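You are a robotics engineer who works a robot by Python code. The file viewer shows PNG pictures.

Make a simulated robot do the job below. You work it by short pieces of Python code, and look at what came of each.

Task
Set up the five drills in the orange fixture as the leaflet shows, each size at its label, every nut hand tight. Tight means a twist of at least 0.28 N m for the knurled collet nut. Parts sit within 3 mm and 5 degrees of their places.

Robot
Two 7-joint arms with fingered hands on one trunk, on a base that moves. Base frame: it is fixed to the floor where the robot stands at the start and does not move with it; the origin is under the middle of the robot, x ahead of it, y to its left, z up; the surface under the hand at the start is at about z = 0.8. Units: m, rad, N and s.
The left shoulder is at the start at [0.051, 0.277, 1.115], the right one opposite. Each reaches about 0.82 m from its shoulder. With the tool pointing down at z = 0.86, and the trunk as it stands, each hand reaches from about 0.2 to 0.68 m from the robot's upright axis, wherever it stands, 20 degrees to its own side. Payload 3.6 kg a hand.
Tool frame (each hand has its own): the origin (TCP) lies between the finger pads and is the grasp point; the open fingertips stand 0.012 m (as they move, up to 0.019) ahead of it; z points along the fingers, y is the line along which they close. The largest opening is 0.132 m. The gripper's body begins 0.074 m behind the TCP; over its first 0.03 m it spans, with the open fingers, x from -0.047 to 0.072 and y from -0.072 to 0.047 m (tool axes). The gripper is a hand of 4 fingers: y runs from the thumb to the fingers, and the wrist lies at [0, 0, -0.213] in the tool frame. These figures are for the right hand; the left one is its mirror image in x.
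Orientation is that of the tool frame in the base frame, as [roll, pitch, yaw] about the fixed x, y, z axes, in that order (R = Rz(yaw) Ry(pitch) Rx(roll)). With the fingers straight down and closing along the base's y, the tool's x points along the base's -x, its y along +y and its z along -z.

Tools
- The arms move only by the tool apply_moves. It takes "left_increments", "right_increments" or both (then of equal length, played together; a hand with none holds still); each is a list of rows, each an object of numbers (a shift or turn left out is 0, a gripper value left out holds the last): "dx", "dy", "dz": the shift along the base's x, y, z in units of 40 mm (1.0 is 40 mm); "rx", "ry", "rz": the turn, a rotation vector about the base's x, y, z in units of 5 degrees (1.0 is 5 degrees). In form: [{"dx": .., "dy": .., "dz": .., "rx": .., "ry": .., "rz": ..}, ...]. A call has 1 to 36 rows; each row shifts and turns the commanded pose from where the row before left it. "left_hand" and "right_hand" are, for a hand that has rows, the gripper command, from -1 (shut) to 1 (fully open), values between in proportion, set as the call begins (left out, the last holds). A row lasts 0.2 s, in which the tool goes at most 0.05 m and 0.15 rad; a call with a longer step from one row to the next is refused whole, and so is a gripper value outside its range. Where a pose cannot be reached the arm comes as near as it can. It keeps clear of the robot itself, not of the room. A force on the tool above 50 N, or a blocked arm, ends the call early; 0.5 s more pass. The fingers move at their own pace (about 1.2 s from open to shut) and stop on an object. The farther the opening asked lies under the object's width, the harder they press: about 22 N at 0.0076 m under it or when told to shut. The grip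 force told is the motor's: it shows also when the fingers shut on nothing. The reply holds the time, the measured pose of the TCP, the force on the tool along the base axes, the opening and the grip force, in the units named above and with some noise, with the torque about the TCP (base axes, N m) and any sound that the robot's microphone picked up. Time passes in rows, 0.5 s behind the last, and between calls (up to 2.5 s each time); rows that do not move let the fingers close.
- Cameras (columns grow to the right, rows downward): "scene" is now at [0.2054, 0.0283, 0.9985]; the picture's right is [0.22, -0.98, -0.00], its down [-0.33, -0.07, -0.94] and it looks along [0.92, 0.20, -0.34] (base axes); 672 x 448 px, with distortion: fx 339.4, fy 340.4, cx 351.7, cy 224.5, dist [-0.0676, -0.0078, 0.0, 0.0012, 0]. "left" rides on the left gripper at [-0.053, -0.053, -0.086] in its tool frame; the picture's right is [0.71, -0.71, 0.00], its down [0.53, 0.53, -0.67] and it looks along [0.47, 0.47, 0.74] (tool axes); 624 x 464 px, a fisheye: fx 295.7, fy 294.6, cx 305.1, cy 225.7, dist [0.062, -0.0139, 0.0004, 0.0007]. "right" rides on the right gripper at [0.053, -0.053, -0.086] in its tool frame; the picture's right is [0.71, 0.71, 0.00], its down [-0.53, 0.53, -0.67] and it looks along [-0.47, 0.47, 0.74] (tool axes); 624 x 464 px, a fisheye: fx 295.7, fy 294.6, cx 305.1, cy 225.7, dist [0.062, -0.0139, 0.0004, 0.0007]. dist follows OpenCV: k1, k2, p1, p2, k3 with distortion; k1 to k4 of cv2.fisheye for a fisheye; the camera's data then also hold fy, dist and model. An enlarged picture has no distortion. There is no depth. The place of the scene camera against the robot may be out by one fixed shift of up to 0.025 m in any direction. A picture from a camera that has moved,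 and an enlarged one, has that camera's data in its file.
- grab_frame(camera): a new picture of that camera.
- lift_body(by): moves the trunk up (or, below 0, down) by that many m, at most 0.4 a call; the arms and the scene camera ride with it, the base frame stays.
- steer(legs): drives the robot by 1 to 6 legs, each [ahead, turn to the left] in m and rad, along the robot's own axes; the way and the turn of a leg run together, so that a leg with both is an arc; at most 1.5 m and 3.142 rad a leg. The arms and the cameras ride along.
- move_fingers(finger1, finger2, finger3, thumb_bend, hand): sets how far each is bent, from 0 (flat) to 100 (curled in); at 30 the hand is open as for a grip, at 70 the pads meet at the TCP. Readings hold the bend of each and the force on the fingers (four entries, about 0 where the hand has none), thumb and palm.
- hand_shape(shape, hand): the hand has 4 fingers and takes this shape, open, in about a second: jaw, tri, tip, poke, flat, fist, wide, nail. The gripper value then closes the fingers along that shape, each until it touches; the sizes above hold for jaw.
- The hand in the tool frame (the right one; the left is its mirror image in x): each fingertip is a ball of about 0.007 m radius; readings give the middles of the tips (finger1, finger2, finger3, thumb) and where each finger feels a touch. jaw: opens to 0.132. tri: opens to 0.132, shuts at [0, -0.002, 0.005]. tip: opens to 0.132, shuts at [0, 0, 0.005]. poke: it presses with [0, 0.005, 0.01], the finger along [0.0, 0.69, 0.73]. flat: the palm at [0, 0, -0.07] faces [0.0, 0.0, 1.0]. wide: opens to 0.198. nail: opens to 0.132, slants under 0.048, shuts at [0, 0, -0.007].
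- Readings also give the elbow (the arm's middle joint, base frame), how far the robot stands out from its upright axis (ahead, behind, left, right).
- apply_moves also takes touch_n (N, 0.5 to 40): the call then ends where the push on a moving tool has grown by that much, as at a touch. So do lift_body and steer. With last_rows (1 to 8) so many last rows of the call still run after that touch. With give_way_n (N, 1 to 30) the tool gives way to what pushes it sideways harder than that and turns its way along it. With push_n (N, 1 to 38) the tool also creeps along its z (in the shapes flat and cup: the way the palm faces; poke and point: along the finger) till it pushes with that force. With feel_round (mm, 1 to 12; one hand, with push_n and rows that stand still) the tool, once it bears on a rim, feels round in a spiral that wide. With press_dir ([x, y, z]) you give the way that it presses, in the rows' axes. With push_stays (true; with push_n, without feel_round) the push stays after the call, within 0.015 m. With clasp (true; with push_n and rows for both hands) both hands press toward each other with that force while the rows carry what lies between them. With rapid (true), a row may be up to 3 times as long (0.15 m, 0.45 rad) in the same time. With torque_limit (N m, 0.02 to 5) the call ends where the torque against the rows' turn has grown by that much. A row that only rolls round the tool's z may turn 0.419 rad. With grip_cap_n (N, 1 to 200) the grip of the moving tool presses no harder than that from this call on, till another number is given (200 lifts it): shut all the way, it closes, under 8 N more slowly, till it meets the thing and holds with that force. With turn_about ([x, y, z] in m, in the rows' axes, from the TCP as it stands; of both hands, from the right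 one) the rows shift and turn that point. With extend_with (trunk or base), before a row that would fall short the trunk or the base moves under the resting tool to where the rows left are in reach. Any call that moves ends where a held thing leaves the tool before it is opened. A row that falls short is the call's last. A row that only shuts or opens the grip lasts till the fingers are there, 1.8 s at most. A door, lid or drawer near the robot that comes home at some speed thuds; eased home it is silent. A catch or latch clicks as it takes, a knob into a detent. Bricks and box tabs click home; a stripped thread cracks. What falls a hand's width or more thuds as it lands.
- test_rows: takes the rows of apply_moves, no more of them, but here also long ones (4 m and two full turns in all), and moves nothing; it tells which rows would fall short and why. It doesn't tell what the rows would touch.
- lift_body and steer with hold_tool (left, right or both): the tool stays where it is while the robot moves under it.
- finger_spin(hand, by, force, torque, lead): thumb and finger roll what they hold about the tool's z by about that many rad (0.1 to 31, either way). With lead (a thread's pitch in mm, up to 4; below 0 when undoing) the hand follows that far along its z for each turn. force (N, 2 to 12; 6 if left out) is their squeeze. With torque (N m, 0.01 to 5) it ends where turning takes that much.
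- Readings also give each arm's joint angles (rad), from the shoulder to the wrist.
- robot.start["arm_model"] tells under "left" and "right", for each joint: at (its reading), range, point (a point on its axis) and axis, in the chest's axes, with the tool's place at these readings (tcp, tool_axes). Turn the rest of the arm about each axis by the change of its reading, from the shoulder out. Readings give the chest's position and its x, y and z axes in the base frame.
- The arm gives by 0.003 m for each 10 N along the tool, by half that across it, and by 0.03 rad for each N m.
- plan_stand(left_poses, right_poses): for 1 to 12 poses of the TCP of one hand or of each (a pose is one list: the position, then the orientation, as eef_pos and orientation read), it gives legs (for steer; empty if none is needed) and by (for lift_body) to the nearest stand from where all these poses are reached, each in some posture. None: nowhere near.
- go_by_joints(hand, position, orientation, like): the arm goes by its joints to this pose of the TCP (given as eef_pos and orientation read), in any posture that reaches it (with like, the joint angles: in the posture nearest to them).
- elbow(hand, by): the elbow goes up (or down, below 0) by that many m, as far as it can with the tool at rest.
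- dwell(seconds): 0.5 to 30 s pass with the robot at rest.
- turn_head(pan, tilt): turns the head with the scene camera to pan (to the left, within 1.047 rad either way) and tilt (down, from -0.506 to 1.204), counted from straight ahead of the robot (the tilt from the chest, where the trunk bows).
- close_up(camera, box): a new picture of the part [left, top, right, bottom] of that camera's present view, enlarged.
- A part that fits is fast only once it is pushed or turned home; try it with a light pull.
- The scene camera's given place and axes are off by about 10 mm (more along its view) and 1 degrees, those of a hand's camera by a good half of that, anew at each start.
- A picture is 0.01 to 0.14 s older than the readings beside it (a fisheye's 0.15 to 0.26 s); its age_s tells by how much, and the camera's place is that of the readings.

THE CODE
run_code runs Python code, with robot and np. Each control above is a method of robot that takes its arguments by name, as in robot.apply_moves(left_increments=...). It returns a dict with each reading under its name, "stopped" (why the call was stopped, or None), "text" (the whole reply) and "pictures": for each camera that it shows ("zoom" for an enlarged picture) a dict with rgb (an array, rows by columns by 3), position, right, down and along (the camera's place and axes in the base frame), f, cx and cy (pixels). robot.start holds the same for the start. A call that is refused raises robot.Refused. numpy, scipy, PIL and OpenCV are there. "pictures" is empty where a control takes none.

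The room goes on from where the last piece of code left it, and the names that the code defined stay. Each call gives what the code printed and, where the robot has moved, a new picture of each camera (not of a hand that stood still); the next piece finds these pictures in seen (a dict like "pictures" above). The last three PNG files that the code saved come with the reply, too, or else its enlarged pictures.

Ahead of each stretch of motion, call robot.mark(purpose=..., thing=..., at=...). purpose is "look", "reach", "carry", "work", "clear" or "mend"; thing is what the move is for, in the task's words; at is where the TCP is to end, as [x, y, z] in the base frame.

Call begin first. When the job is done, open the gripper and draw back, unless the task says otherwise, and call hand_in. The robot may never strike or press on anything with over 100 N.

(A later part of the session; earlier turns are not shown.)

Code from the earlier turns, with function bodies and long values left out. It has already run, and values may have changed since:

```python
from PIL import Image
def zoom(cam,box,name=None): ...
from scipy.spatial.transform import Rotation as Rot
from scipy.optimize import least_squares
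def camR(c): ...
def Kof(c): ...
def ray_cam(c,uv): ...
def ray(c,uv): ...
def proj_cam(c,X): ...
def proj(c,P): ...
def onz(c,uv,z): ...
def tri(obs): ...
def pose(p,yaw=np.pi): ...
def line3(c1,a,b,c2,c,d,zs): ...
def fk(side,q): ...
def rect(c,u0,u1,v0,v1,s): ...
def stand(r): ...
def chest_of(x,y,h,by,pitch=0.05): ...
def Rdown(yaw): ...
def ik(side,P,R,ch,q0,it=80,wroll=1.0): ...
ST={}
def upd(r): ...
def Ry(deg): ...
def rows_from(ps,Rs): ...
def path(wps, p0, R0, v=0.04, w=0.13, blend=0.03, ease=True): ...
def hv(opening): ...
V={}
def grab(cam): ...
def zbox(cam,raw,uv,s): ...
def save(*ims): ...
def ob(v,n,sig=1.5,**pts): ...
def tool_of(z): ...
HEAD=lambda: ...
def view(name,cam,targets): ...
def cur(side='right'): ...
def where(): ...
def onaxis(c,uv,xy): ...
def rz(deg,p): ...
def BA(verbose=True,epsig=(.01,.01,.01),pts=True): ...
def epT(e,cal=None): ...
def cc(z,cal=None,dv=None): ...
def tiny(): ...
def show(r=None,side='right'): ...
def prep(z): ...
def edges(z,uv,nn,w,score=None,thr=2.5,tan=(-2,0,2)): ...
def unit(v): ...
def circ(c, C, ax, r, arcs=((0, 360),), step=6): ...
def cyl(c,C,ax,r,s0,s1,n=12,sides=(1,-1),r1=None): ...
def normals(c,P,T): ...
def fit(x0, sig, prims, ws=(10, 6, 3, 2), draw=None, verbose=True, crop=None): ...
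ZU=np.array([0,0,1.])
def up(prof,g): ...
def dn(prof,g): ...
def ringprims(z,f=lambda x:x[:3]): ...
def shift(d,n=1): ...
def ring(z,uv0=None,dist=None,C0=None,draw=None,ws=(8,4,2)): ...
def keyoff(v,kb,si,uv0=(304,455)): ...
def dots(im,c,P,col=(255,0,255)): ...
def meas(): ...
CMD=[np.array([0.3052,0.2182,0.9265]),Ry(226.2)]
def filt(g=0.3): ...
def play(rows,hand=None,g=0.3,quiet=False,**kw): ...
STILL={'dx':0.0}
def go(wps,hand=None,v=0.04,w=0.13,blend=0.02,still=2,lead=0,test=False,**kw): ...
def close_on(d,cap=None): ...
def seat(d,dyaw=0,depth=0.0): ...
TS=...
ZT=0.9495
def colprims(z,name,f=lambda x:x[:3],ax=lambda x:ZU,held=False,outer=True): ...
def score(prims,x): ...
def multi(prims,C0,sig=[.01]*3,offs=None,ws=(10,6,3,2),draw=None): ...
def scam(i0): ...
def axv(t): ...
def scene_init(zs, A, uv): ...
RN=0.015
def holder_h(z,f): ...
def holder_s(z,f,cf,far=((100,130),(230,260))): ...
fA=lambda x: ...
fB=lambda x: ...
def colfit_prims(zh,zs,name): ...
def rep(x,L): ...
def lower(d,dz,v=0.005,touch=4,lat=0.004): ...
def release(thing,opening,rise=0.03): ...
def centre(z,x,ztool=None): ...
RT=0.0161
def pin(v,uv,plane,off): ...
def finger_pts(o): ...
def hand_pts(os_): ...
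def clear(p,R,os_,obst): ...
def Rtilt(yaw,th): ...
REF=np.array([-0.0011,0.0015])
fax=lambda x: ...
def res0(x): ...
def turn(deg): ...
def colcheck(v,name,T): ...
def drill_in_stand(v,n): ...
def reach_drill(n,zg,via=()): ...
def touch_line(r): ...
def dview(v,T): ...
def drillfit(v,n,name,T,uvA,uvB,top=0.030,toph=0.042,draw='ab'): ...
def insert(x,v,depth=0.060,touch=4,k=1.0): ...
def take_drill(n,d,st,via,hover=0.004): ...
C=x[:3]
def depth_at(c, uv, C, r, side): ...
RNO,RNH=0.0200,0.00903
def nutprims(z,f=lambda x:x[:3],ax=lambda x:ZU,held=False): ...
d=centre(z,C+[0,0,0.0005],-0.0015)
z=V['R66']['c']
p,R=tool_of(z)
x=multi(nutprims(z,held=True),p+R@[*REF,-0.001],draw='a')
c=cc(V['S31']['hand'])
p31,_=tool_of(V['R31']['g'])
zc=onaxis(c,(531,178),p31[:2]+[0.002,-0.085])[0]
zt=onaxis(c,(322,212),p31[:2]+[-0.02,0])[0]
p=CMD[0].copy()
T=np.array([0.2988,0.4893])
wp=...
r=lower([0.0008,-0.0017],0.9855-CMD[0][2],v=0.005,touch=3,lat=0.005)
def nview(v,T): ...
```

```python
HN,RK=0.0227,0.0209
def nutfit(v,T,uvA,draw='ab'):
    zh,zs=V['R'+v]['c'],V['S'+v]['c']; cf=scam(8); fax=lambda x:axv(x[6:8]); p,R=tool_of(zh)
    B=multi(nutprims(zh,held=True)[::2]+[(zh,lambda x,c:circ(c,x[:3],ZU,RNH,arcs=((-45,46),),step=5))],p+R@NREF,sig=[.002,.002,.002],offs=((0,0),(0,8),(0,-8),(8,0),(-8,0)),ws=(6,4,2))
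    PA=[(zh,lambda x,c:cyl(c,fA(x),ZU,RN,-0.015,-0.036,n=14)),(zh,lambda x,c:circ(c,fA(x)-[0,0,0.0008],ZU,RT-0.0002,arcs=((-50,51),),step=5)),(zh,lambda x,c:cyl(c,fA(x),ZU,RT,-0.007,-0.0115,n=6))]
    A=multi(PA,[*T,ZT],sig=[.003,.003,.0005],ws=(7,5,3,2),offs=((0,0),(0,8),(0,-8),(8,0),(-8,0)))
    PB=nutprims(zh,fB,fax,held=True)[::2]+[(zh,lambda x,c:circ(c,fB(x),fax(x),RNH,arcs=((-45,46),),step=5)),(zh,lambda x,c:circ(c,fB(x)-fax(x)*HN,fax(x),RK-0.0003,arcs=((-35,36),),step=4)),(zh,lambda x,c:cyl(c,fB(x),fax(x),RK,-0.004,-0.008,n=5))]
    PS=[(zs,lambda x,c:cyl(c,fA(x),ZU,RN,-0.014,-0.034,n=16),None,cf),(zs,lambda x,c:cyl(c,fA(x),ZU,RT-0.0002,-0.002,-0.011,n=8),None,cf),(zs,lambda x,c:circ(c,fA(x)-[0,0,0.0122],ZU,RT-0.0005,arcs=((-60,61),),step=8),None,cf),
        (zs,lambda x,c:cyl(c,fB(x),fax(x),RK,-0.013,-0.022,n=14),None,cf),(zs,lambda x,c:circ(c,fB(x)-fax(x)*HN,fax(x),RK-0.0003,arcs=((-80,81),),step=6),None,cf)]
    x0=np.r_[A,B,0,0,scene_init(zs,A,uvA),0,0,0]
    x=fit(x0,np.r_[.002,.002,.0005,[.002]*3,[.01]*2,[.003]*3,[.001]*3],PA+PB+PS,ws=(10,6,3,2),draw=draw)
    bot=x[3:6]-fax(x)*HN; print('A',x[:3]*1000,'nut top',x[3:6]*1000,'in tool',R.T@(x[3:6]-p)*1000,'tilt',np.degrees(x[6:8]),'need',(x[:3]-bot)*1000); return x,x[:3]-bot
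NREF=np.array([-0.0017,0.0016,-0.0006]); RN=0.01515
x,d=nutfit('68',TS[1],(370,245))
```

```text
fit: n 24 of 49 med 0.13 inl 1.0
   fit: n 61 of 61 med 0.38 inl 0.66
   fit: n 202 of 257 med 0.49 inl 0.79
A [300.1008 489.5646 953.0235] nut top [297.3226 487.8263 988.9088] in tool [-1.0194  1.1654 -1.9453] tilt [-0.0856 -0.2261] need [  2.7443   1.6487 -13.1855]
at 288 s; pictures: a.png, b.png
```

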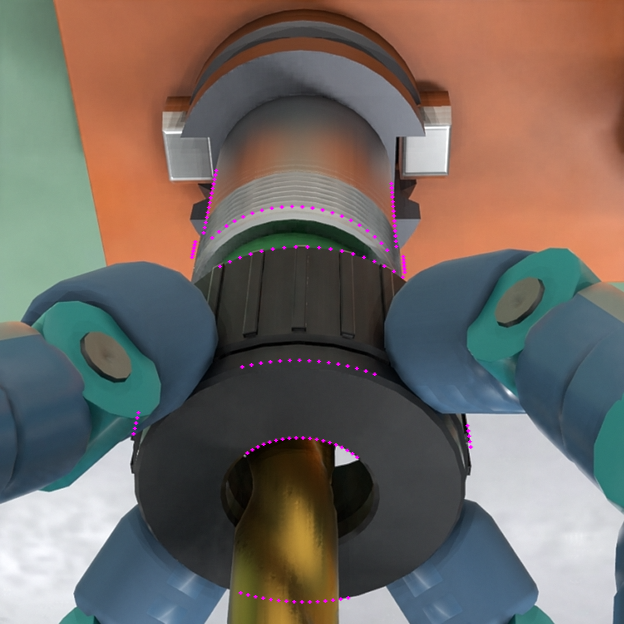

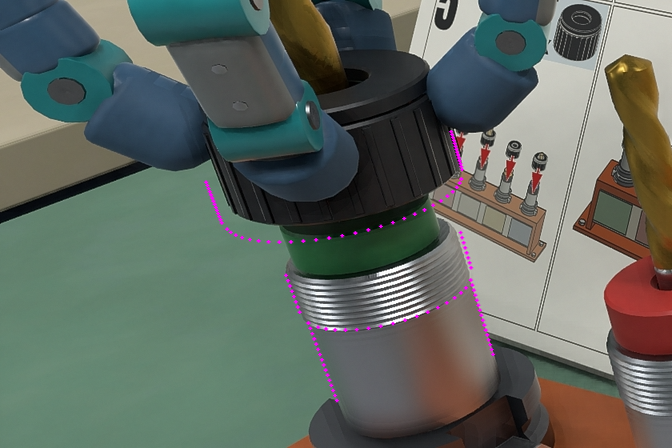

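```python
def bearing(z,pts,axis_xy,w=3):
    c=cc(z); b=[]
    for uv in pts:
        d=ray(c,uv)[0]; P=c['position']+d*np.linalg.norm(np.array(axis_xy)-c['position'][:2])/np.linalg.norm(d[:2])
        u,nn=normals(c,P[None]+np.outer(np.linspace(-0.001,0.001,5),ZU),np.tile(ZU,(5,1))); e,ok=edges(z,u,nn,w); dd=ray(c,e[ok] if ok.any() else u)
        b.append(np.median(np.angle((dd[:,0]+1j*dd[:,1])/complex(*(np.array(axis_xy)-c['position'][:2])))))
    D=np.linalg.norm(np.array(axis_xy)-c['position'][:2]); b=np.array(b)
    return b.mean()*D,abs(b[0]-b[1])*D
def lateral(v,T,hn,hh,sn,sh):
    A=[];B=[]
    for z,a,b in ((V['R'+v]['c'],hn,hh),(V['S'+v]['c'],sn,sh)):
        c=cc(z); u=unit(np.array(T)-c['position'][:2]); (bn,wn),(bh,wh)=bearing(z,a,T),bearing(z,b,T)
        A.append([-u[1],u[0]]); B.append(bh-bn); print('  lateral',round((bh-bn)*1000,2),'widths',round(wn*1000,1),round(wh*1000,1),'dir',np.round(u,2))
    d=np.linalg.solve(A,B); print('  need',d*1000); return d
d=lateral('68',TS[1],[(136,485),(465,495)],[(207,222),(396,228)],[(225,195),(459,158)],[(318,352),(486,325)])
tiny()
```

```text
lateral -1.8 widths 38.8 31.1 dir [-1.    0.08]
  lateral 0.2 widths 40.3 30.4 dir [0.49 0.87]
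  need [0.7552 1.7445]
at 288 s; pictures: t.png
```

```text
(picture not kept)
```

```python
r=lower([0.0013,0.0017],-0.022,v=0.003,touch=3.5,lat=0.003); touch_line(r)
nview('69',TS[1])
```

```text
t 290.9 | pos [0.2994, 0.4902, 0.966] F [-1.6, -1.5, 2.3] T [-0.04, -0.03, 0.01] open 0.0362 grip 16.5 ff [14.8, 16.2, 15.1, 0.1, 15.2, 0.0]
   q [1.475, 0.293, -1.225, 1.124, 1.456, -1.559, -1.962] elb [0.3829, 0.2137, 1.1854] base [-0.0377, 0.1066, 0.865] chest z 1.1995
   >> ["stopped in row 10 (right hand): the force on the tool changed by as much as was asked; the commanded pose now lies on the row's line, as far along as the tool got"]
   cmd [300.55 490.05 966.12] yaw 315.04 lean [-0.13  0.13] | meas [299.6 490.2 966.1] [-0.16  0.17]
   ['right_touch: [[0.0188, 0.0002, 0.0055], [0.0001, 0.0207, 0.005], [-0.021, -0.0004, 0.0051], [0.0002, -0.0197, 0.0053]]']
at 291 s; pictures: scene, right, a.png, b.png
```

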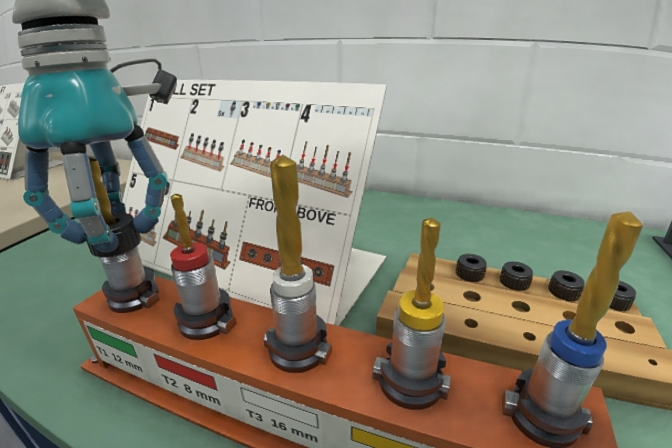

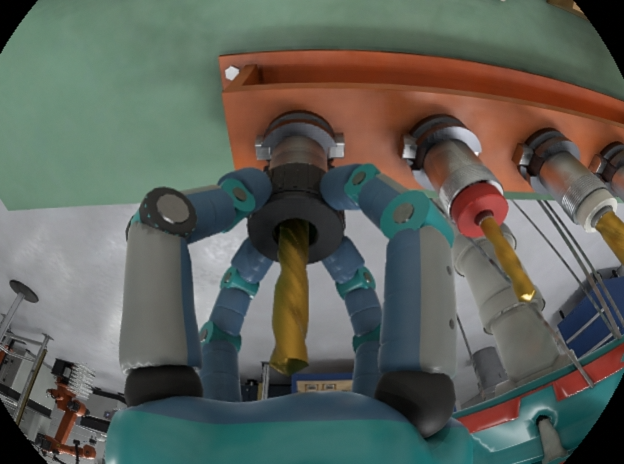

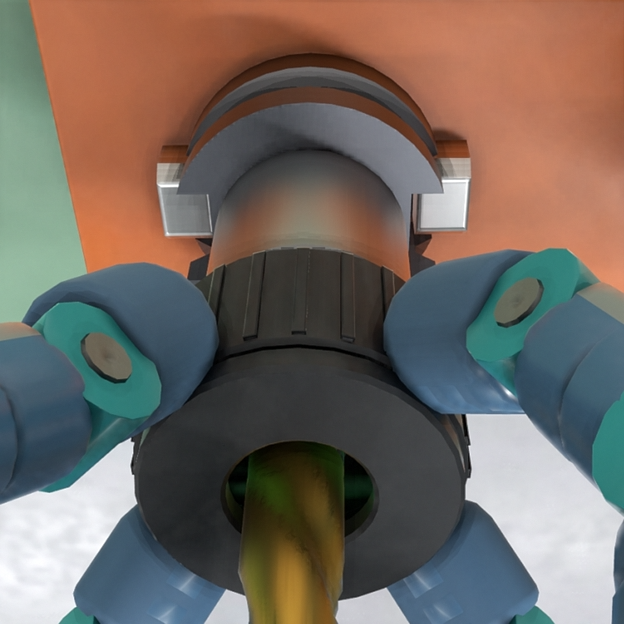

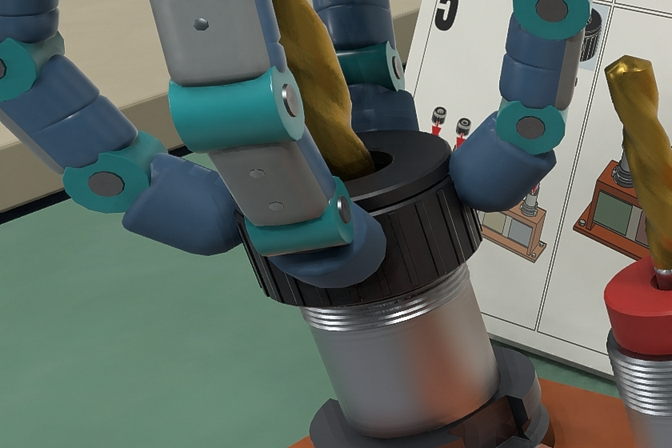

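```python
import re,ast
def touches(r):
    l=[l for l in r['text'].split('\n') if l.startswith('right_touch')]
    return ast.literal_eval(re.sub(r'-(?=[,\]])','None',l[0].split(':',1)[1].strip())) if l else None
def nut_axis(r):
    t=touches(r); P=np.array([a for a in t if a is not None])[:,:2]
    return least_squares(lambda c:np.linalg.norm(P-c,axis=1)-0.0202,[0,0]).x
def yaw_now(): return np.degrees(Rot.from_matrix(meas()[1]).as_euler('xyz')[2])%360
def twist(deg,step,about=None,**kw):
    n=int(np.ceil(abs(np.radians(deg))/step)); rows=[dict(rz=deg/n/5)]*n; p0,R0=CMD[0].copy(),CMD[1].copy(); q0=ST['right_joint angles'][6]; z0=meas()[0][2]
    if about is not None: kw['turn_about']=[float(a) for a in about]
    r=upd(robot.apply_moves(right_increments=rows,**kw)); p,R=meas()
    done=-np.degrees(ST['right_joint angles'][6]-q0) if r['stopped'] else deg
    if r['stopped']: done+=(np.degrees(Rot.from_matrix(R@R0.T).as_rotvec()[2])-done+180)%360-180
    Q=Rot.from_euler('z',done,degrees=True).as_matrix(); CMD[1]=Q@R0
    if about is not None: CMD[0]=p0+np.array(about)-Q@np.array(about)
    CMD[0][2]=p[2]; filt(0.3); show(r); print('   turned',round(done,1),'yaw',round(yaw_now(),1),'dz',round((p[2]-z0)*1000,2),'meas',np.round(p*1000,1),'cmd',np.round(CMD[0]*1000,1)); return r
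robot.mark(purpose='work',thing='nut on T1',at=[0.299,0.490,0.962])
ax=nut_axis(r); print(ax*1000); ab=CMD[1]@np.r_[ax,0]; ab[2]=0
r=twist(-270,0.14,about=ab,push_n=4,torque_limit=0.3); touch_line(r)
nview('70',TS[1])
```

```text
[-1.1068  0.5057]
t 298.3 | pos [0.2994, 0.4914, 0.9636] F [1.4, -1.6, 3.2] T [0.04, -0.03, 0.03] open 0.0361 grip 16.4 ff [15.6, 14.9, 15.2, 0.1, 15.6, 0.0]
   q [1.272, 0.147, -0.803, 1.094, 1.026, -1.824, 2.651] elb [0.3579, 0.2168, 1.1213] base [-0.0377, 0.1066, 0.865] chest z 1.1995
   turned -270 yaw 45.1 dz -1.25 meas [299.6 491.3 964.9] cmd [299.8 491.5 964.9]
   ['right_touch: [[0.0196, 0.0, 0.0048], [0.0003, 0.0199, 0.0046], [-0.0209, -0.0005, 0.0051], [-0.0003, -0.0198, 0.0048]]']
at 298 s; pictures: scene, right, a.png, b.png
```

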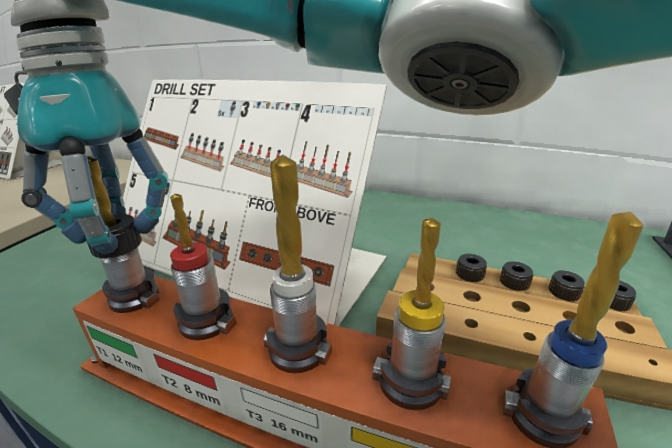

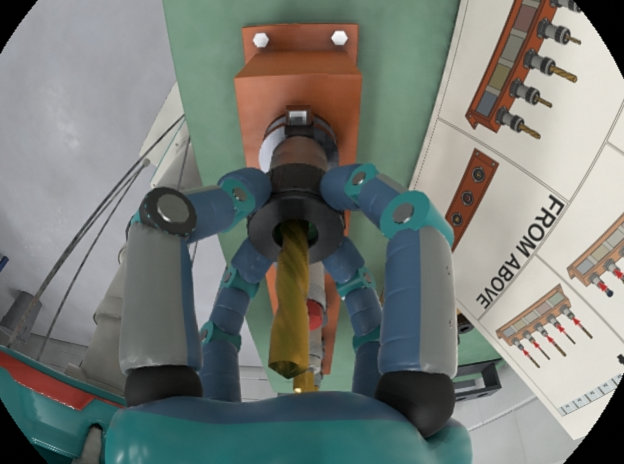

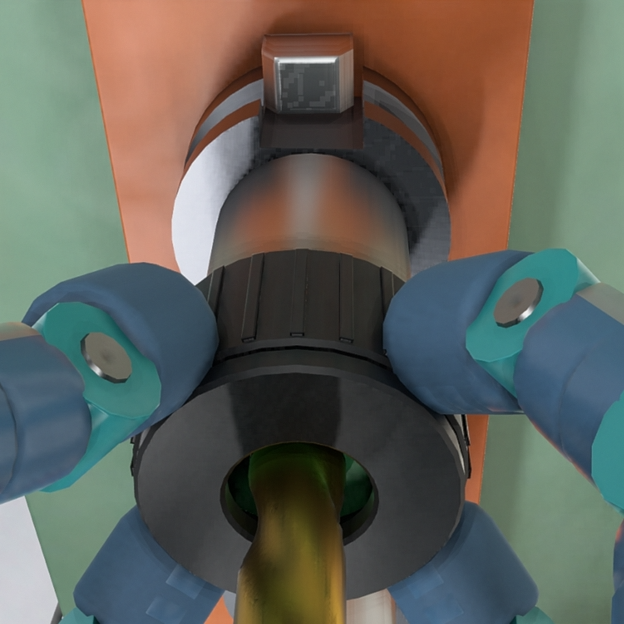

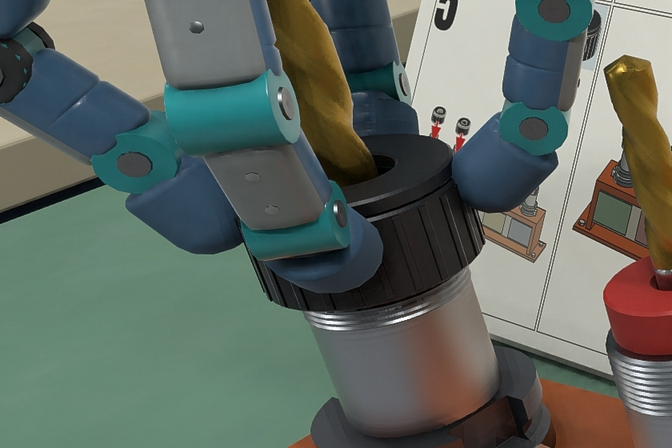

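```python
import inspect
a=grab('scene'); b=grab('right'); save(a,b)
```

```text
at 298 s; pictures: a.png, b.png
```

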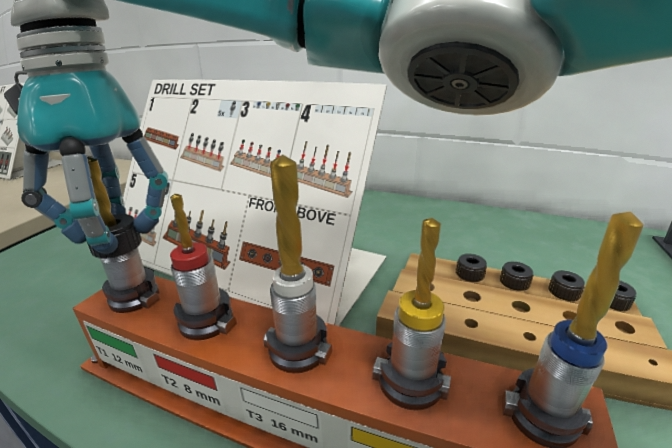

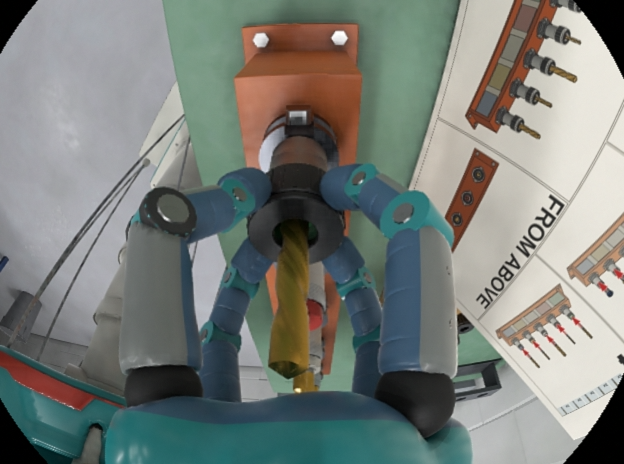

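```python
def wind(deg,opening=0.054,dz=0.0,step=0.40):
    # open, then roll back about the tool's own z
    n=int(np.ceil(abs(np.radians(deg))/step)); ax=-CMD[1][:,2]
    rows=[STILL,STILL]+[dict(rx=ax[0]*deg/n/5,ry=ax[1]*deg/n/5,rz=ax[2]*deg/n/5)]*n
    return play(rows,hand=hv(opening),g=0)
robot.mark(purpose='work',thing='collet nut on T1',at=[0.2995,0.491,0.965])
r=wind(280)
```

```text
t 302.6 | pos [0.2999, 0.4928, 0.9627] F [0.4, -0.1, 0.1] T [-0.03, -0.02, 0.02] open 0.0541 grip 0.1 ff [0.0, 0.0, 0.0, 0.1, 0.1, 0.1]
   q [1.445, 0.269, -1.166, 1.103, 1.401, -1.599, -2.155] elb [0.3796, 0.213, 1.1734] base [-0.0377, 0.1066, 0.865] chest z 1.1991
   cmd [299.77 491.52 964.87] yaw 325.06 lean [-0.19 -0.15] | meas [299.  492.  964.3] [-0.45 -0.16]
at 303 s; pictures: scene, right
```

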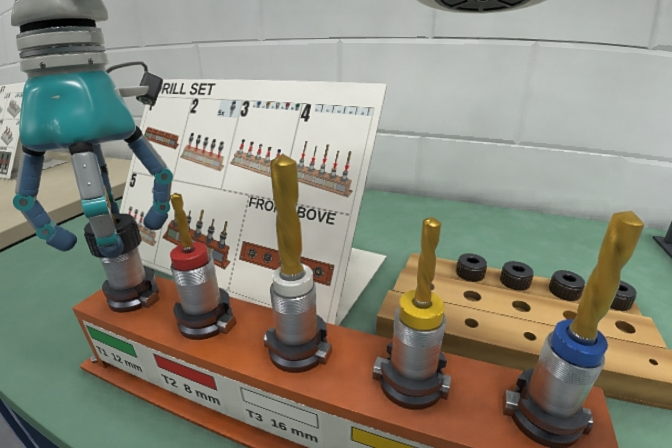

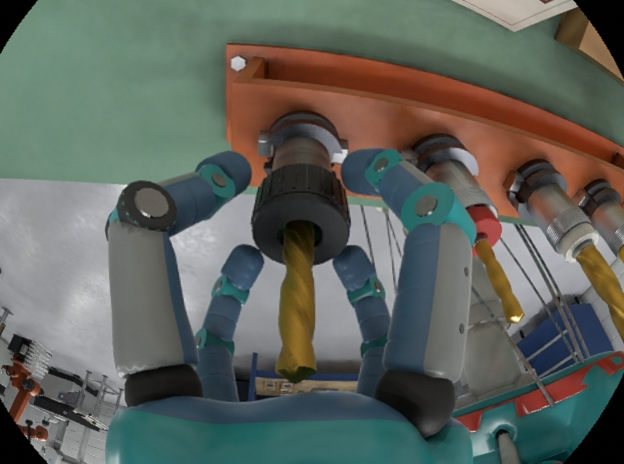

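```python
nview('t1b',TS['T1'] if 'T1' in TS else TS[1])
```

```text
at 303 s; pictures: a.png, b.png
```

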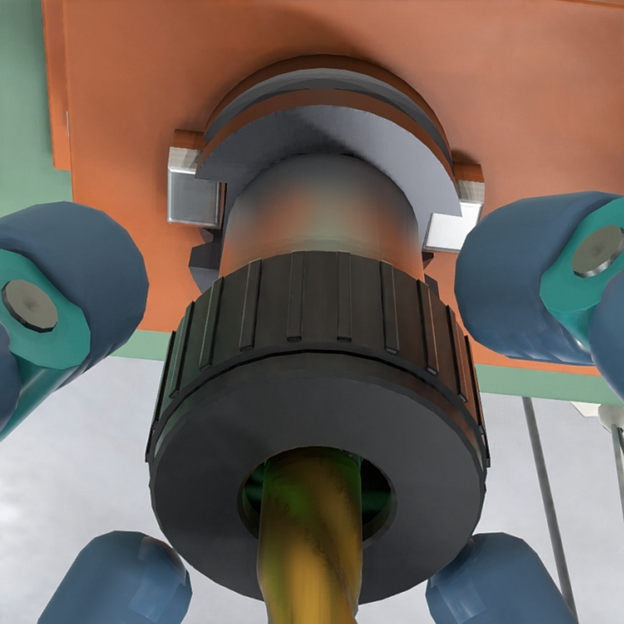

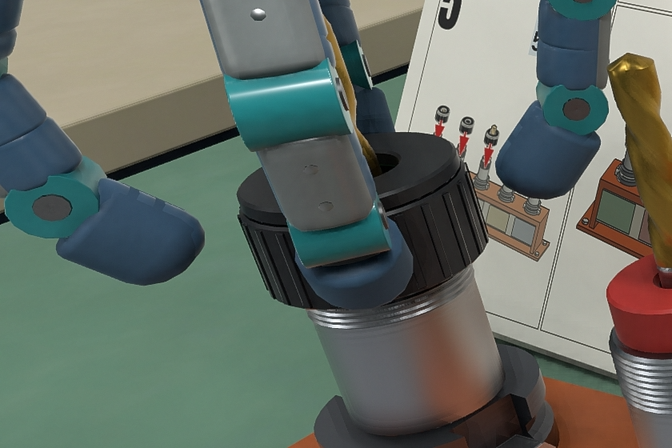

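```python
view('Rt1c','right',{'c':((300,215),150)}); z=V['Rt1c']['c']
p,R=tool_of(z)
x=multi(nutprims(z),p+[0,0,0.002],sig=[.005]*3,draw='a.png')
print(x*1000, 'tool',R.T@(x[:3]-p)*1000); d=centre(z,x)
```

```text
fit: n 51 of 98 med 0.15 inl 0.96
[296.1172 488.8084 967.1521] tool [-0.2768  3.1718 -2.2554]
corr [-0.2736 -1.8433  0.0061]
at 303 s; pictures: a.png
```

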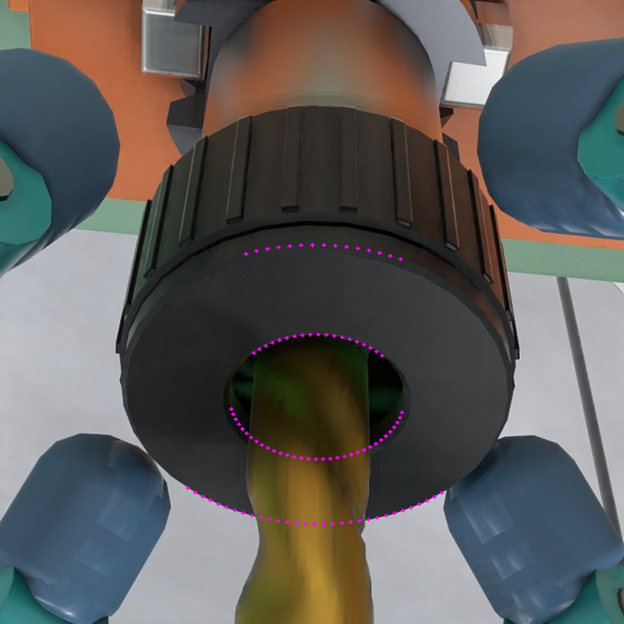

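```python
r=close_on(np.array([-0.0003,-0.0015,0]),cap=14); touch_line(r); print(nut_axis(r)*1000); tiny()
```

```text
t 304.0 | pos [0.2992, 0.4899, 0.963] F [0.2, -1.7, 0.3] T [0.0, 0.01, -0.07] open 0.0376 grip 14.4 ff [12.6, 10.6, 11.4, 0.0, 10.9, 0.0]
   q [1.442, 0.274, -1.166, 1.114, 1.401, -1.6, -2.145] elb [0.3803, 0.2133, 1.1724] base [-0.0377, 0.1066, 0.865] chest z 1.1991
   cmd [299.47 489.94 964.55] yaw 325.08 lean [-0.25 -0.16] | meas [299.5 489.8 963.8] [-0.38 -0.19]
   tips [[0.0242, -0.0006, 0.0051], [0.0007, 0.0237, 0.0046], [-0.0237, 0.0004, 0.0065], [-0.0004, -0.0251, 0.005]]
   ['right_touch: [[0.0206, -0.0012, 0.0051], [0.0009, 0.0203, 0.0046], [-0.02, 0.0005, 0.0051], [-0.0012, -0.0206, 0.0053]]']
[ 0.3011 -0.1741]
at 304 s; pictures: scene, right, t.png
```

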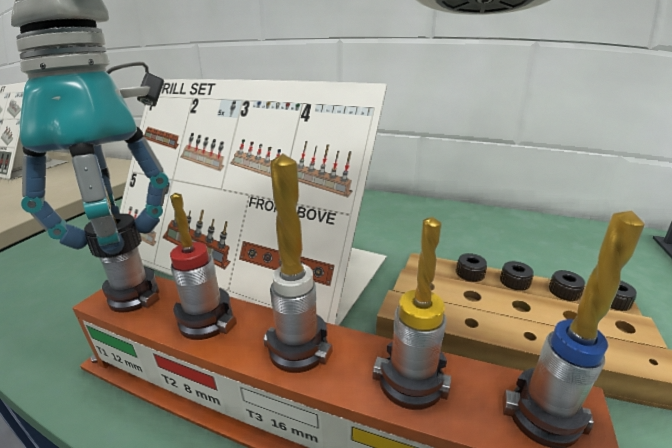

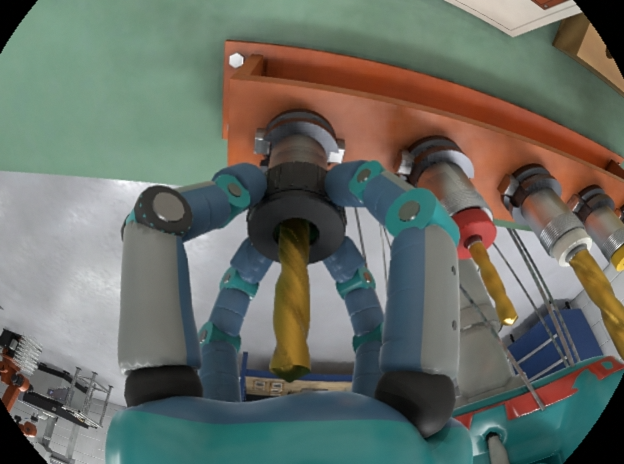

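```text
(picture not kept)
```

```python
r=twist(-250,0.14,push_n=3,torque_limit=0.3); touch_line(r)
```

```text
t 310.9 | pos [0.2995, 0.4894, 0.9603] F [1.7, -0.2, 1.2] T [0.03, -0.04, 0.1] open 0.0378 grip 13.9 ff [15.0, 11.9, 14.1, 0.1, 11.2, 0.0]
   q [1.237, 0.11, -0.73, 1.093, 0.932, -1.869, 2.094] elb [0.349, 0.2142, 1.1092] base [-0.0377, 0.1066, 0.865] chest z 1.1991
   turned -250 yaw 75.3 dz -2.62 meas [299.4 489.8 961.2] cmd [299.4 489.9 961.2]
   ['right_touch: [[0.02, -0.0013, 0.0042], [0.0005, 0.0204, 0.005], [-0.0196, 0.0007, 0.0039], [-0.0011, -0.0205, 0.0042]]']
at 311 s; pictures: scene, right
```

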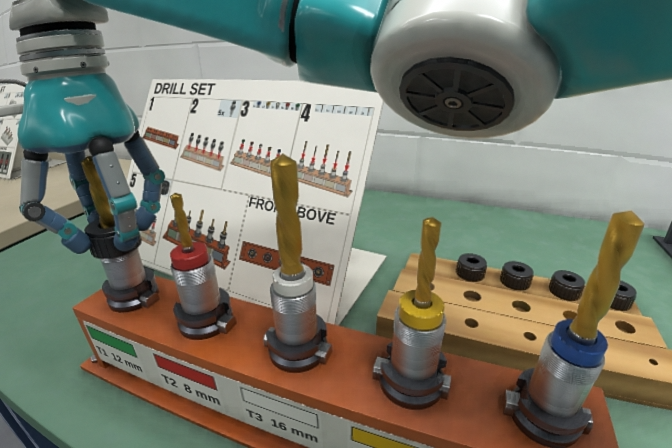

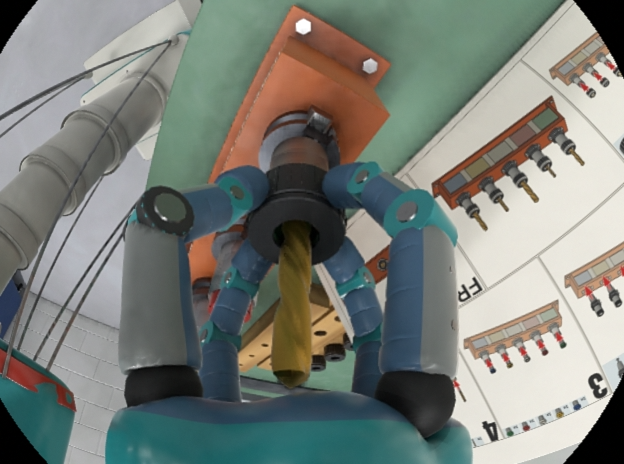

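```python
s=grab('scene'); s.update(cam='scene',head=HEAD(),view='x'); c=cc(s)
print(c['position'])
E=np.array(ST['right_elbow'])
print(proj(c,E), [proj(c,E+[0,0,-h]) for h in (0.04,0.05,0.06,0.07)])
nview('t1d',TS['T1'] if 'T1' in TS else TS[1])
r=upd(robot.dwell(seconds=0.5)) if False else None
print(TS)
```

```text
[0.1414 0.2118 1.092 ]
[[490.8766  26.3688]] [array([[479.553 , 106.2886]]), array([[476.8027, 124.5453]]), array([[474.1072, 142.1138]]), array([[471.472 , 159.0081]])]
{5: array([0.3082, 0.1299]), 4: array([0.3058, 0.2199]), 3: array([0.3034, 0.3098]), 2: array([0.301 , 0.3998]), 1: array([0.2986, 0.4898])}
at 311 s; pictures: a.png, b.png
```

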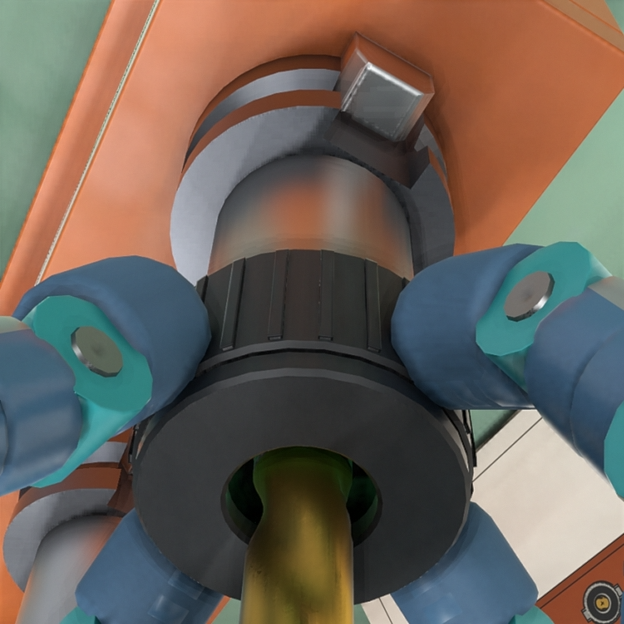

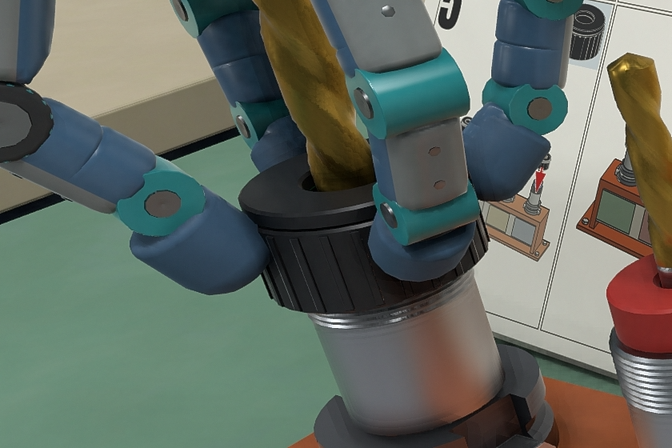

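```python
r=wind(240)
view('Rt1e','right',{'c':((300,215),150)}); z=V['Rt1e']['c']
p,R=tool_of(z)
x=multi(nutprims(z),p+[0,0,0.002],sig=[.005]*3,draw='a.png')
print(x*1000, 'tool',R.T@(x[:3]-p)*1000); d=centre(z,x)
view('St1e','scene',{'c':((*TS[1],0.958),100)}); Image.fromarray(V['St1e']['c']['rgb']).save('b.png')
```

```text
t 314.8 | pos [0.2975, 0.4916, 0.9604] F [0.3, 0.4, -0.2] T [0.02, 0.03, 0.01] open 0.0554 grip 0.0 ff [0.0, 0.0, 0.0, 0.0, 0.0, 0.0]
   q [1.407, 0.246, -1.105, 1.105, 1.325, -1.642, -1.981] elb [0.3782, 0.212, 1.1664] base [-0.0377, 0.1066, 0.865] chest z 1.2003
   cmd [299.43 489.9  961.18] yaw 315.15 lean [ 0.13 -0.3 ] | meas [297.8 491.3 961.2] [ 0.36 -0.36]
   fit: n 52 of 98 med 0.19 inl 0.96
[295.987  489.9425 964.9316] tool [-0.758   2.143  -3.9753]
corr [-0.21   -0.6974  0.0035]
at 315 s; pictures: scene, right, a.png, b.png
```

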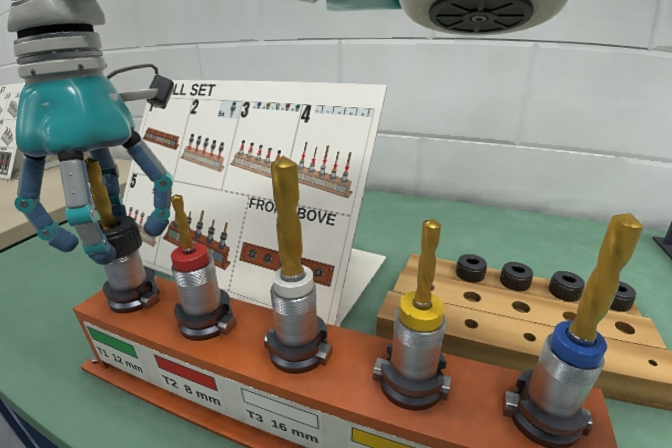

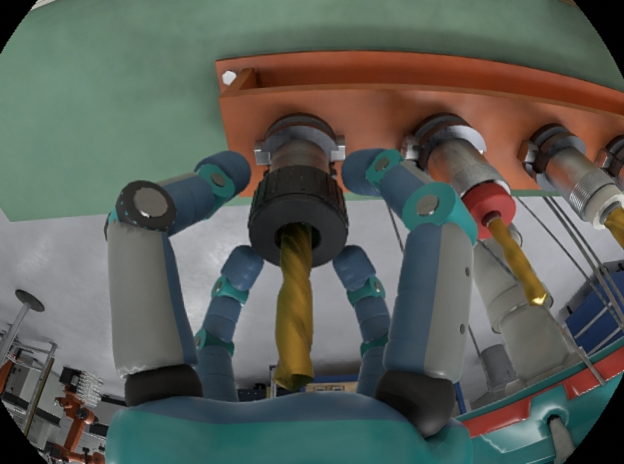

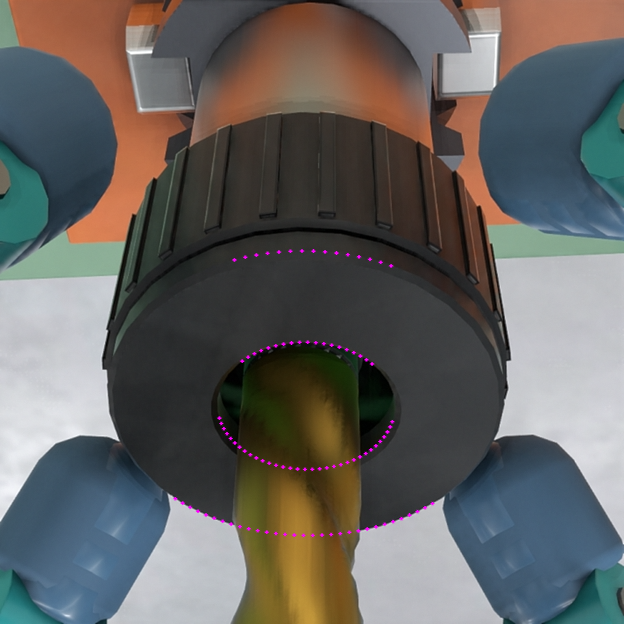

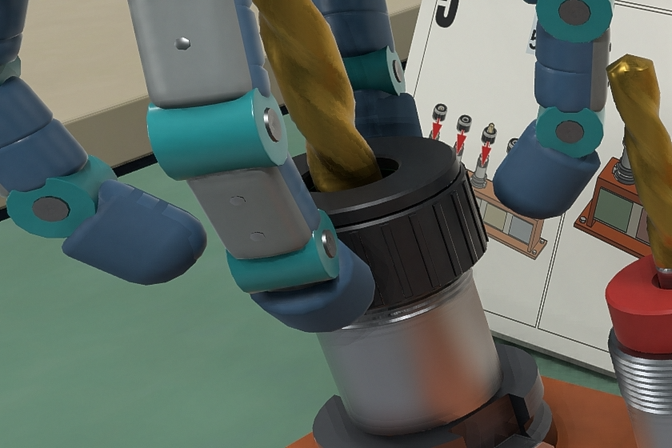

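```python
r=close_on(np.array([-0.0001,-0.0007,0.0022]),cap=14); touch_line(r); print(nut_axis(r)*1000)
if ST['right_grip_force']>10:
    r=twist(-225,0.12,push_n=2,torque_limit=0.3); touch_line(r)
tiny()
```

```text
t 316.2 | pos [0.298, 0.4899, 0.962] F [0.2, -0.3, 0.5] T [0.02, -0.03, 0.0] open 0.0377 grip 14.5 ff [11.0, 10.4, 9.8, 0.1, 11.5, 0.0]
   q [1.405, 0.253, -1.103, 1.114, 1.326, -1.648, -1.977] elb [0.3794, 0.2145, 1.1626] base [-0.0377, 0.1066, 0.865] chest z 1.2003
   cmd [299.08 489.32 963.27] yaw 315.16 lean [ 0.17 -0.31] | meas [298.5 489.6 963. ] [ 0.26 -0.33]
   tips [[0.0238, 0.0003, 0.0051], [-0.0001, 0.0227, 0.005], [-0.0247, 0.0003, 0.0036], [-0.0003, -0.0253, 0.0052]]
   ['right_touch: [[0.0198, -0.0002, 0.0055], [0.0009, 0.0194, 0.0051], [-0.0207, 0.0009, 0.0042], [-0.0001, -0.0211, 0.0043]]']
[-0.4786 -0.823 ]
t 323.3 | pos [0.3004, 0.4909, 0.9606] F [3.5, 2.2, 0.7] T [0.0, -0.03, 0.05] open 0.0379 grip 14.0 ff [14.5, 13.1, 11.9, 0.1, 12.7, 0.1]
   q [1.192, 0.08, -0.656, 1.126, 0.834, -1.902, 1.817] elb [0.3453, 0.2137, 1.0965] base [-0.0377, 0.1066, 0.865] chest z 1.2003
   turned -225 yaw 89.8 dz -0.83 meas [299.5 490.4 962.2] cmd [299.2 489.7 962.2]
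   ['right_touch: [[0.0204, -0.0001, 0.0049], [0.0, 0.0199, 0.0035], [-0.0208, -0.0001, 0.0036], [-0.0003, -0.0211, 0.0054]]']
at 323 s; pictures: scene, right, t.png
```

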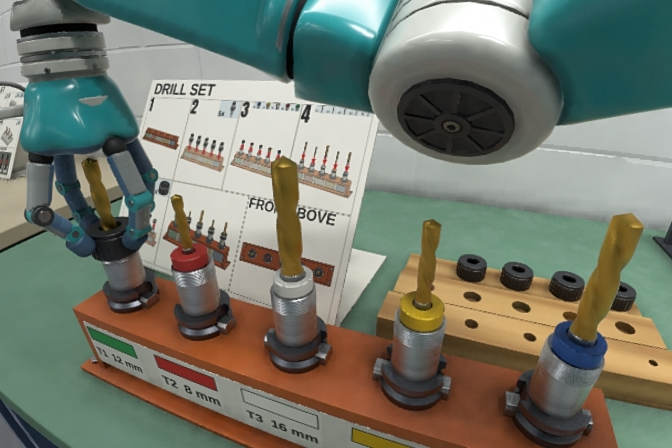

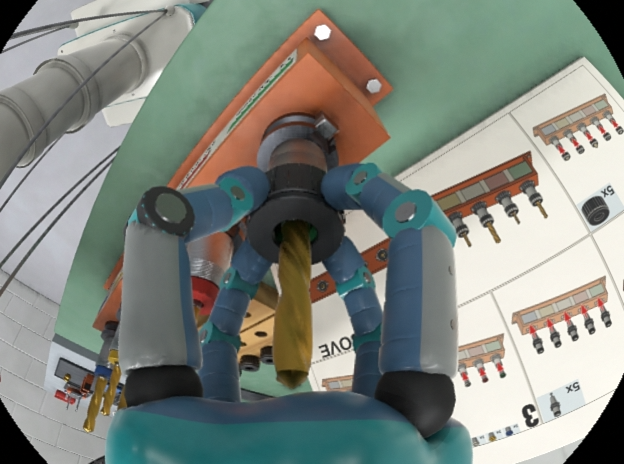

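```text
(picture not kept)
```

```python
r=wind(235)
r=upd(robot.elbow(hand='right',by=0.07)); show(r); filt(0.5)
def nutcheck(v,T,dz=0.002):
    view('R'+v,'right',{'c':((300,215),150)}); z=V['R'+v]['c']
    p,R=tool_of(z)
    x=multi(nutprims(z),p+[0,0,dz],sig=[.005]*3,draw='a.png')
    print(x*1000, 'tool',R.T@(x[:3]-p)*1000); d=centre(z,x)
    view('S'+v,'scene',{'c':((*T,0.958),100)}); Image.fromarray(V['S'+v]['c']['rgb']).save('b.png'); return d,R.T@(x[:3]-p)
d,t=nutcheck('t1f',TS[1])
```

```text
t 328.1 | pos [0.2982, 0.49, 0.9594] F [-0.5, -0.3, -0.2] T [0.01, -0.01, 0.04] open 0.0556 grip 0.0 ff [0.0, 0.0, 0.0, 0.1, 0.0, 0.1]
   q [1.391, 0.257, -1.096, 1.133, 1.307, -1.635, -2.145] elb [0.3828, 0.2135, 1.161] base [-0.0377, 0.1066, 0.865] chest z 1.2005
   cmd [299.21 489.65 962.18] yaw 325.05 lean [0.13 0.42] | meas [298.2 490.1 960.7] [0.15 0.58]
t 329.4 | pos [0.2983, 0.4899, 0.9589] F [0.1, -0.2, -0.9] T [-0.04, -0.02, 0.01] open 0.0556 grip 0.1 ff [0.1, 0.0, 0.0, 0.0, 0.0, 0.0]
   q [1.655, 0.332, -1.555, 1.143, 1.752, -1.337, -2.129] elb [0.3827, 0.2176, 1.2374] base [-0.0377, 0.1066, 0.865] chest z 1.1969
   fit: n 52 of 98 med 0.2 inl 1.0
[297.5871 490.1851 964.0124] tool [-0.6061  0.2765 -3.5319]
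corr [1.1042 0.7221 0.0099]
at 329 s; pictures: scene, right, a.png, b.png
```

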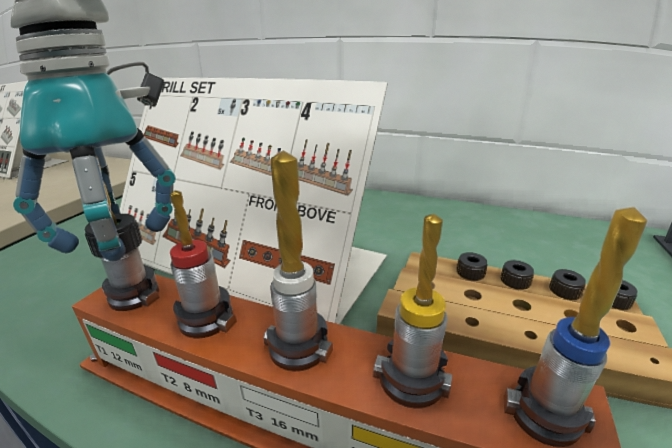

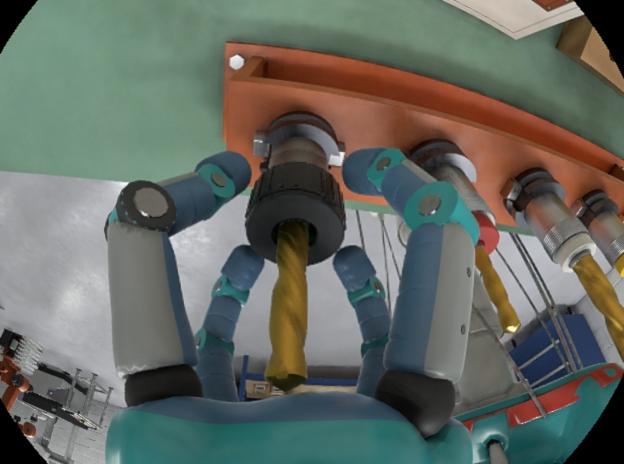

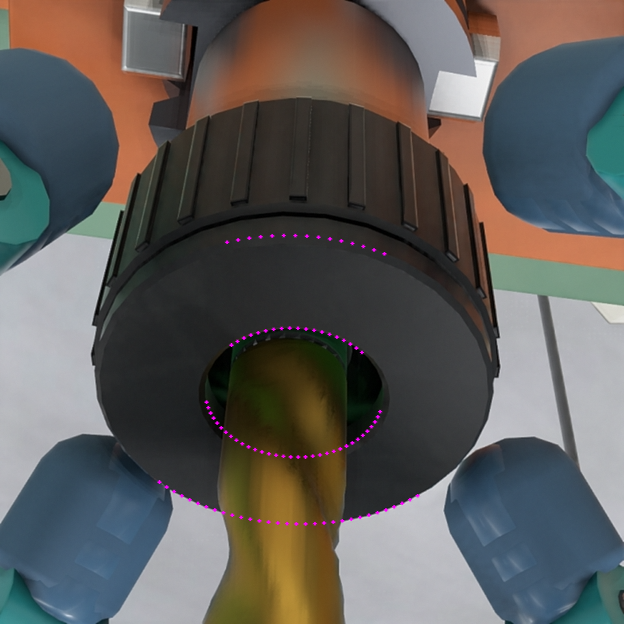

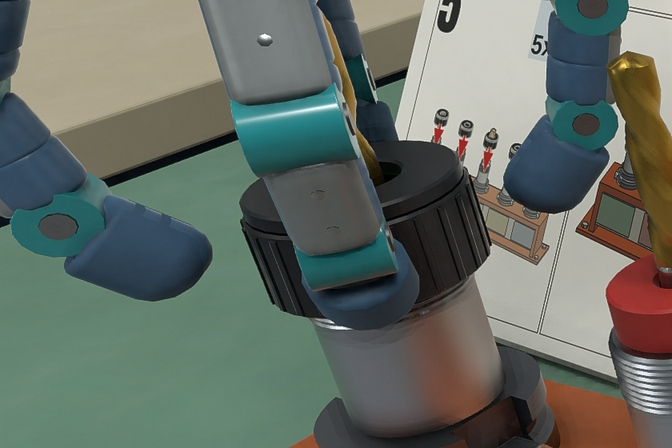

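```python
r=close_on(np.array([0.0009,0.0005,0.0022]),cap=14); touch_line(r); print(nut_axis(r)*1000)
if ST['right_grip_force']>10:
    r=twist(-250,0.12,push_n=2,torque_limit=0.3); touch_line(r)
tiny()
```

```text
t 331.2 | pos [0.2991, 0.49, 0.9627] F [0.9, 1.5, 0.3] T [-0.01, 0.01, -0.01] open 0.0356 grip 14.2 ff [11.3, 11.2, 11.0, 0.1, 12.4, 0.1]
   q [1.655, 0.333, -1.552, 1.141, 1.752, -1.342, -2.131] elb [0.3821, 0.2152, 1.2354] base [-0.0377, 0.1066, 0.865] chest z 1.1971
   cmd [299.53 490.39 963.45] yaw 325.17 lean [0.13 0.5 ] | meas [299.3 490.6 963.6] [0.15 0.54]
   tips [[0.024, 0.0004, 0.006], [-0.0001, 0.0246, 0.0048], [-0.0246, -0.0001, 0.0034], [0.0002, -0.024, 0.0045]]
   ['right_touch: [[0.0203, 0.0003, 0.0044], [0.0005, 0.0203, 0.0055], [-0.0205, 0.0003, 0.004], [-0.0008, -0.0195, 0.0047]]']
[-0.0992  0.3974]
Traceback (most recent call last):
  File "code134", line 3, in <module>
    r=twist(-250,0.12,push_n=2,torque_limit=0.3); touch_line(r)
  File "code122", line 13, in twist
    r=upd(robot.apply_moves(right_increments=rows,**kw)); p,R=meas()
          ~~~~~~~~~~~~~~~~~^^^^^^^^^^^^^^^^^^^^^^^^^^^^
Refused: the rows must be a list of 1 to 36 entries
at 331 s; pictures: scene, right
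```

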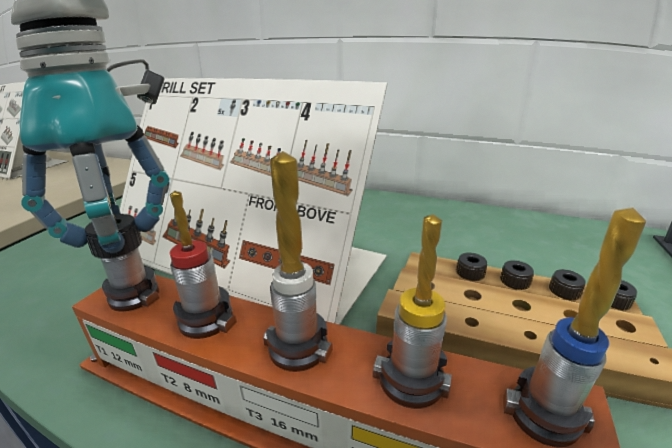

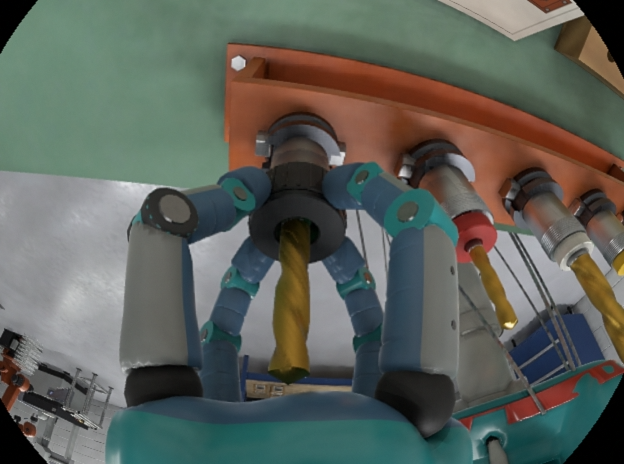

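```python
r=twist(-250,0.123,push_n=2,torque_limit=0.3); touch_line(r); tiny()
```

```text
t 338.9 | pos [0.2984, 0.4904, 0.9601] F [0.2, 2.0, 0.8] T [0.01, -0.06, 0.0] open 0.0375 grip 14.2 ff [12.3, 12.0, 11.6, 0.0, 12.8, 0.0]
   q [1.658, 0.328, -1.562, 1.124, 1.778, -1.34, 2.211] elb [0.3812, 0.2157, 1.2359] base [-0.0377, 0.1066, 0.865] chest z 1.1971
   turned -250 yaw 75.3 dz -2.21 meas [298.6 490.  961.4] cmd [299.3 490.3 961.4]
   ['right_touch: [[0.0194, -0.0002, 0.0042], [-0.0003, 0.0203, 0.004], [-0.0196, 0.0002, 0.0041], [-0.0006, -0.0199, 0.0052]]']
at 339 s; pictures: scene, right, t.png
```

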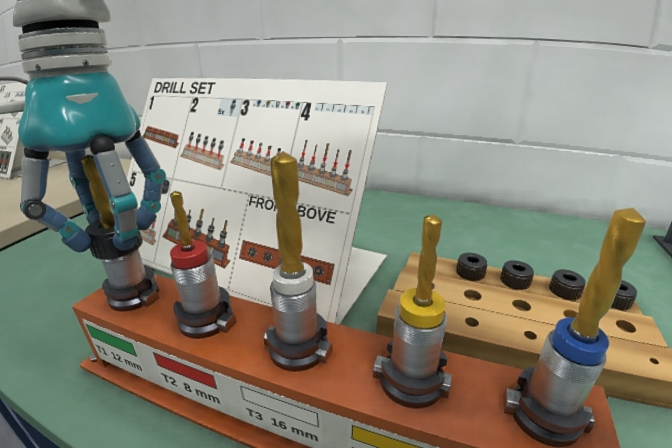

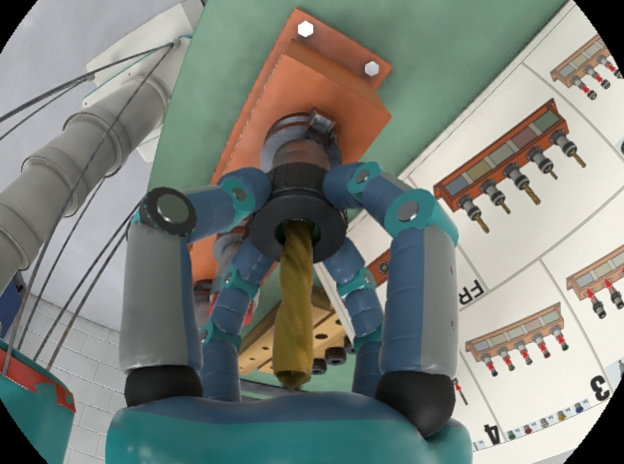

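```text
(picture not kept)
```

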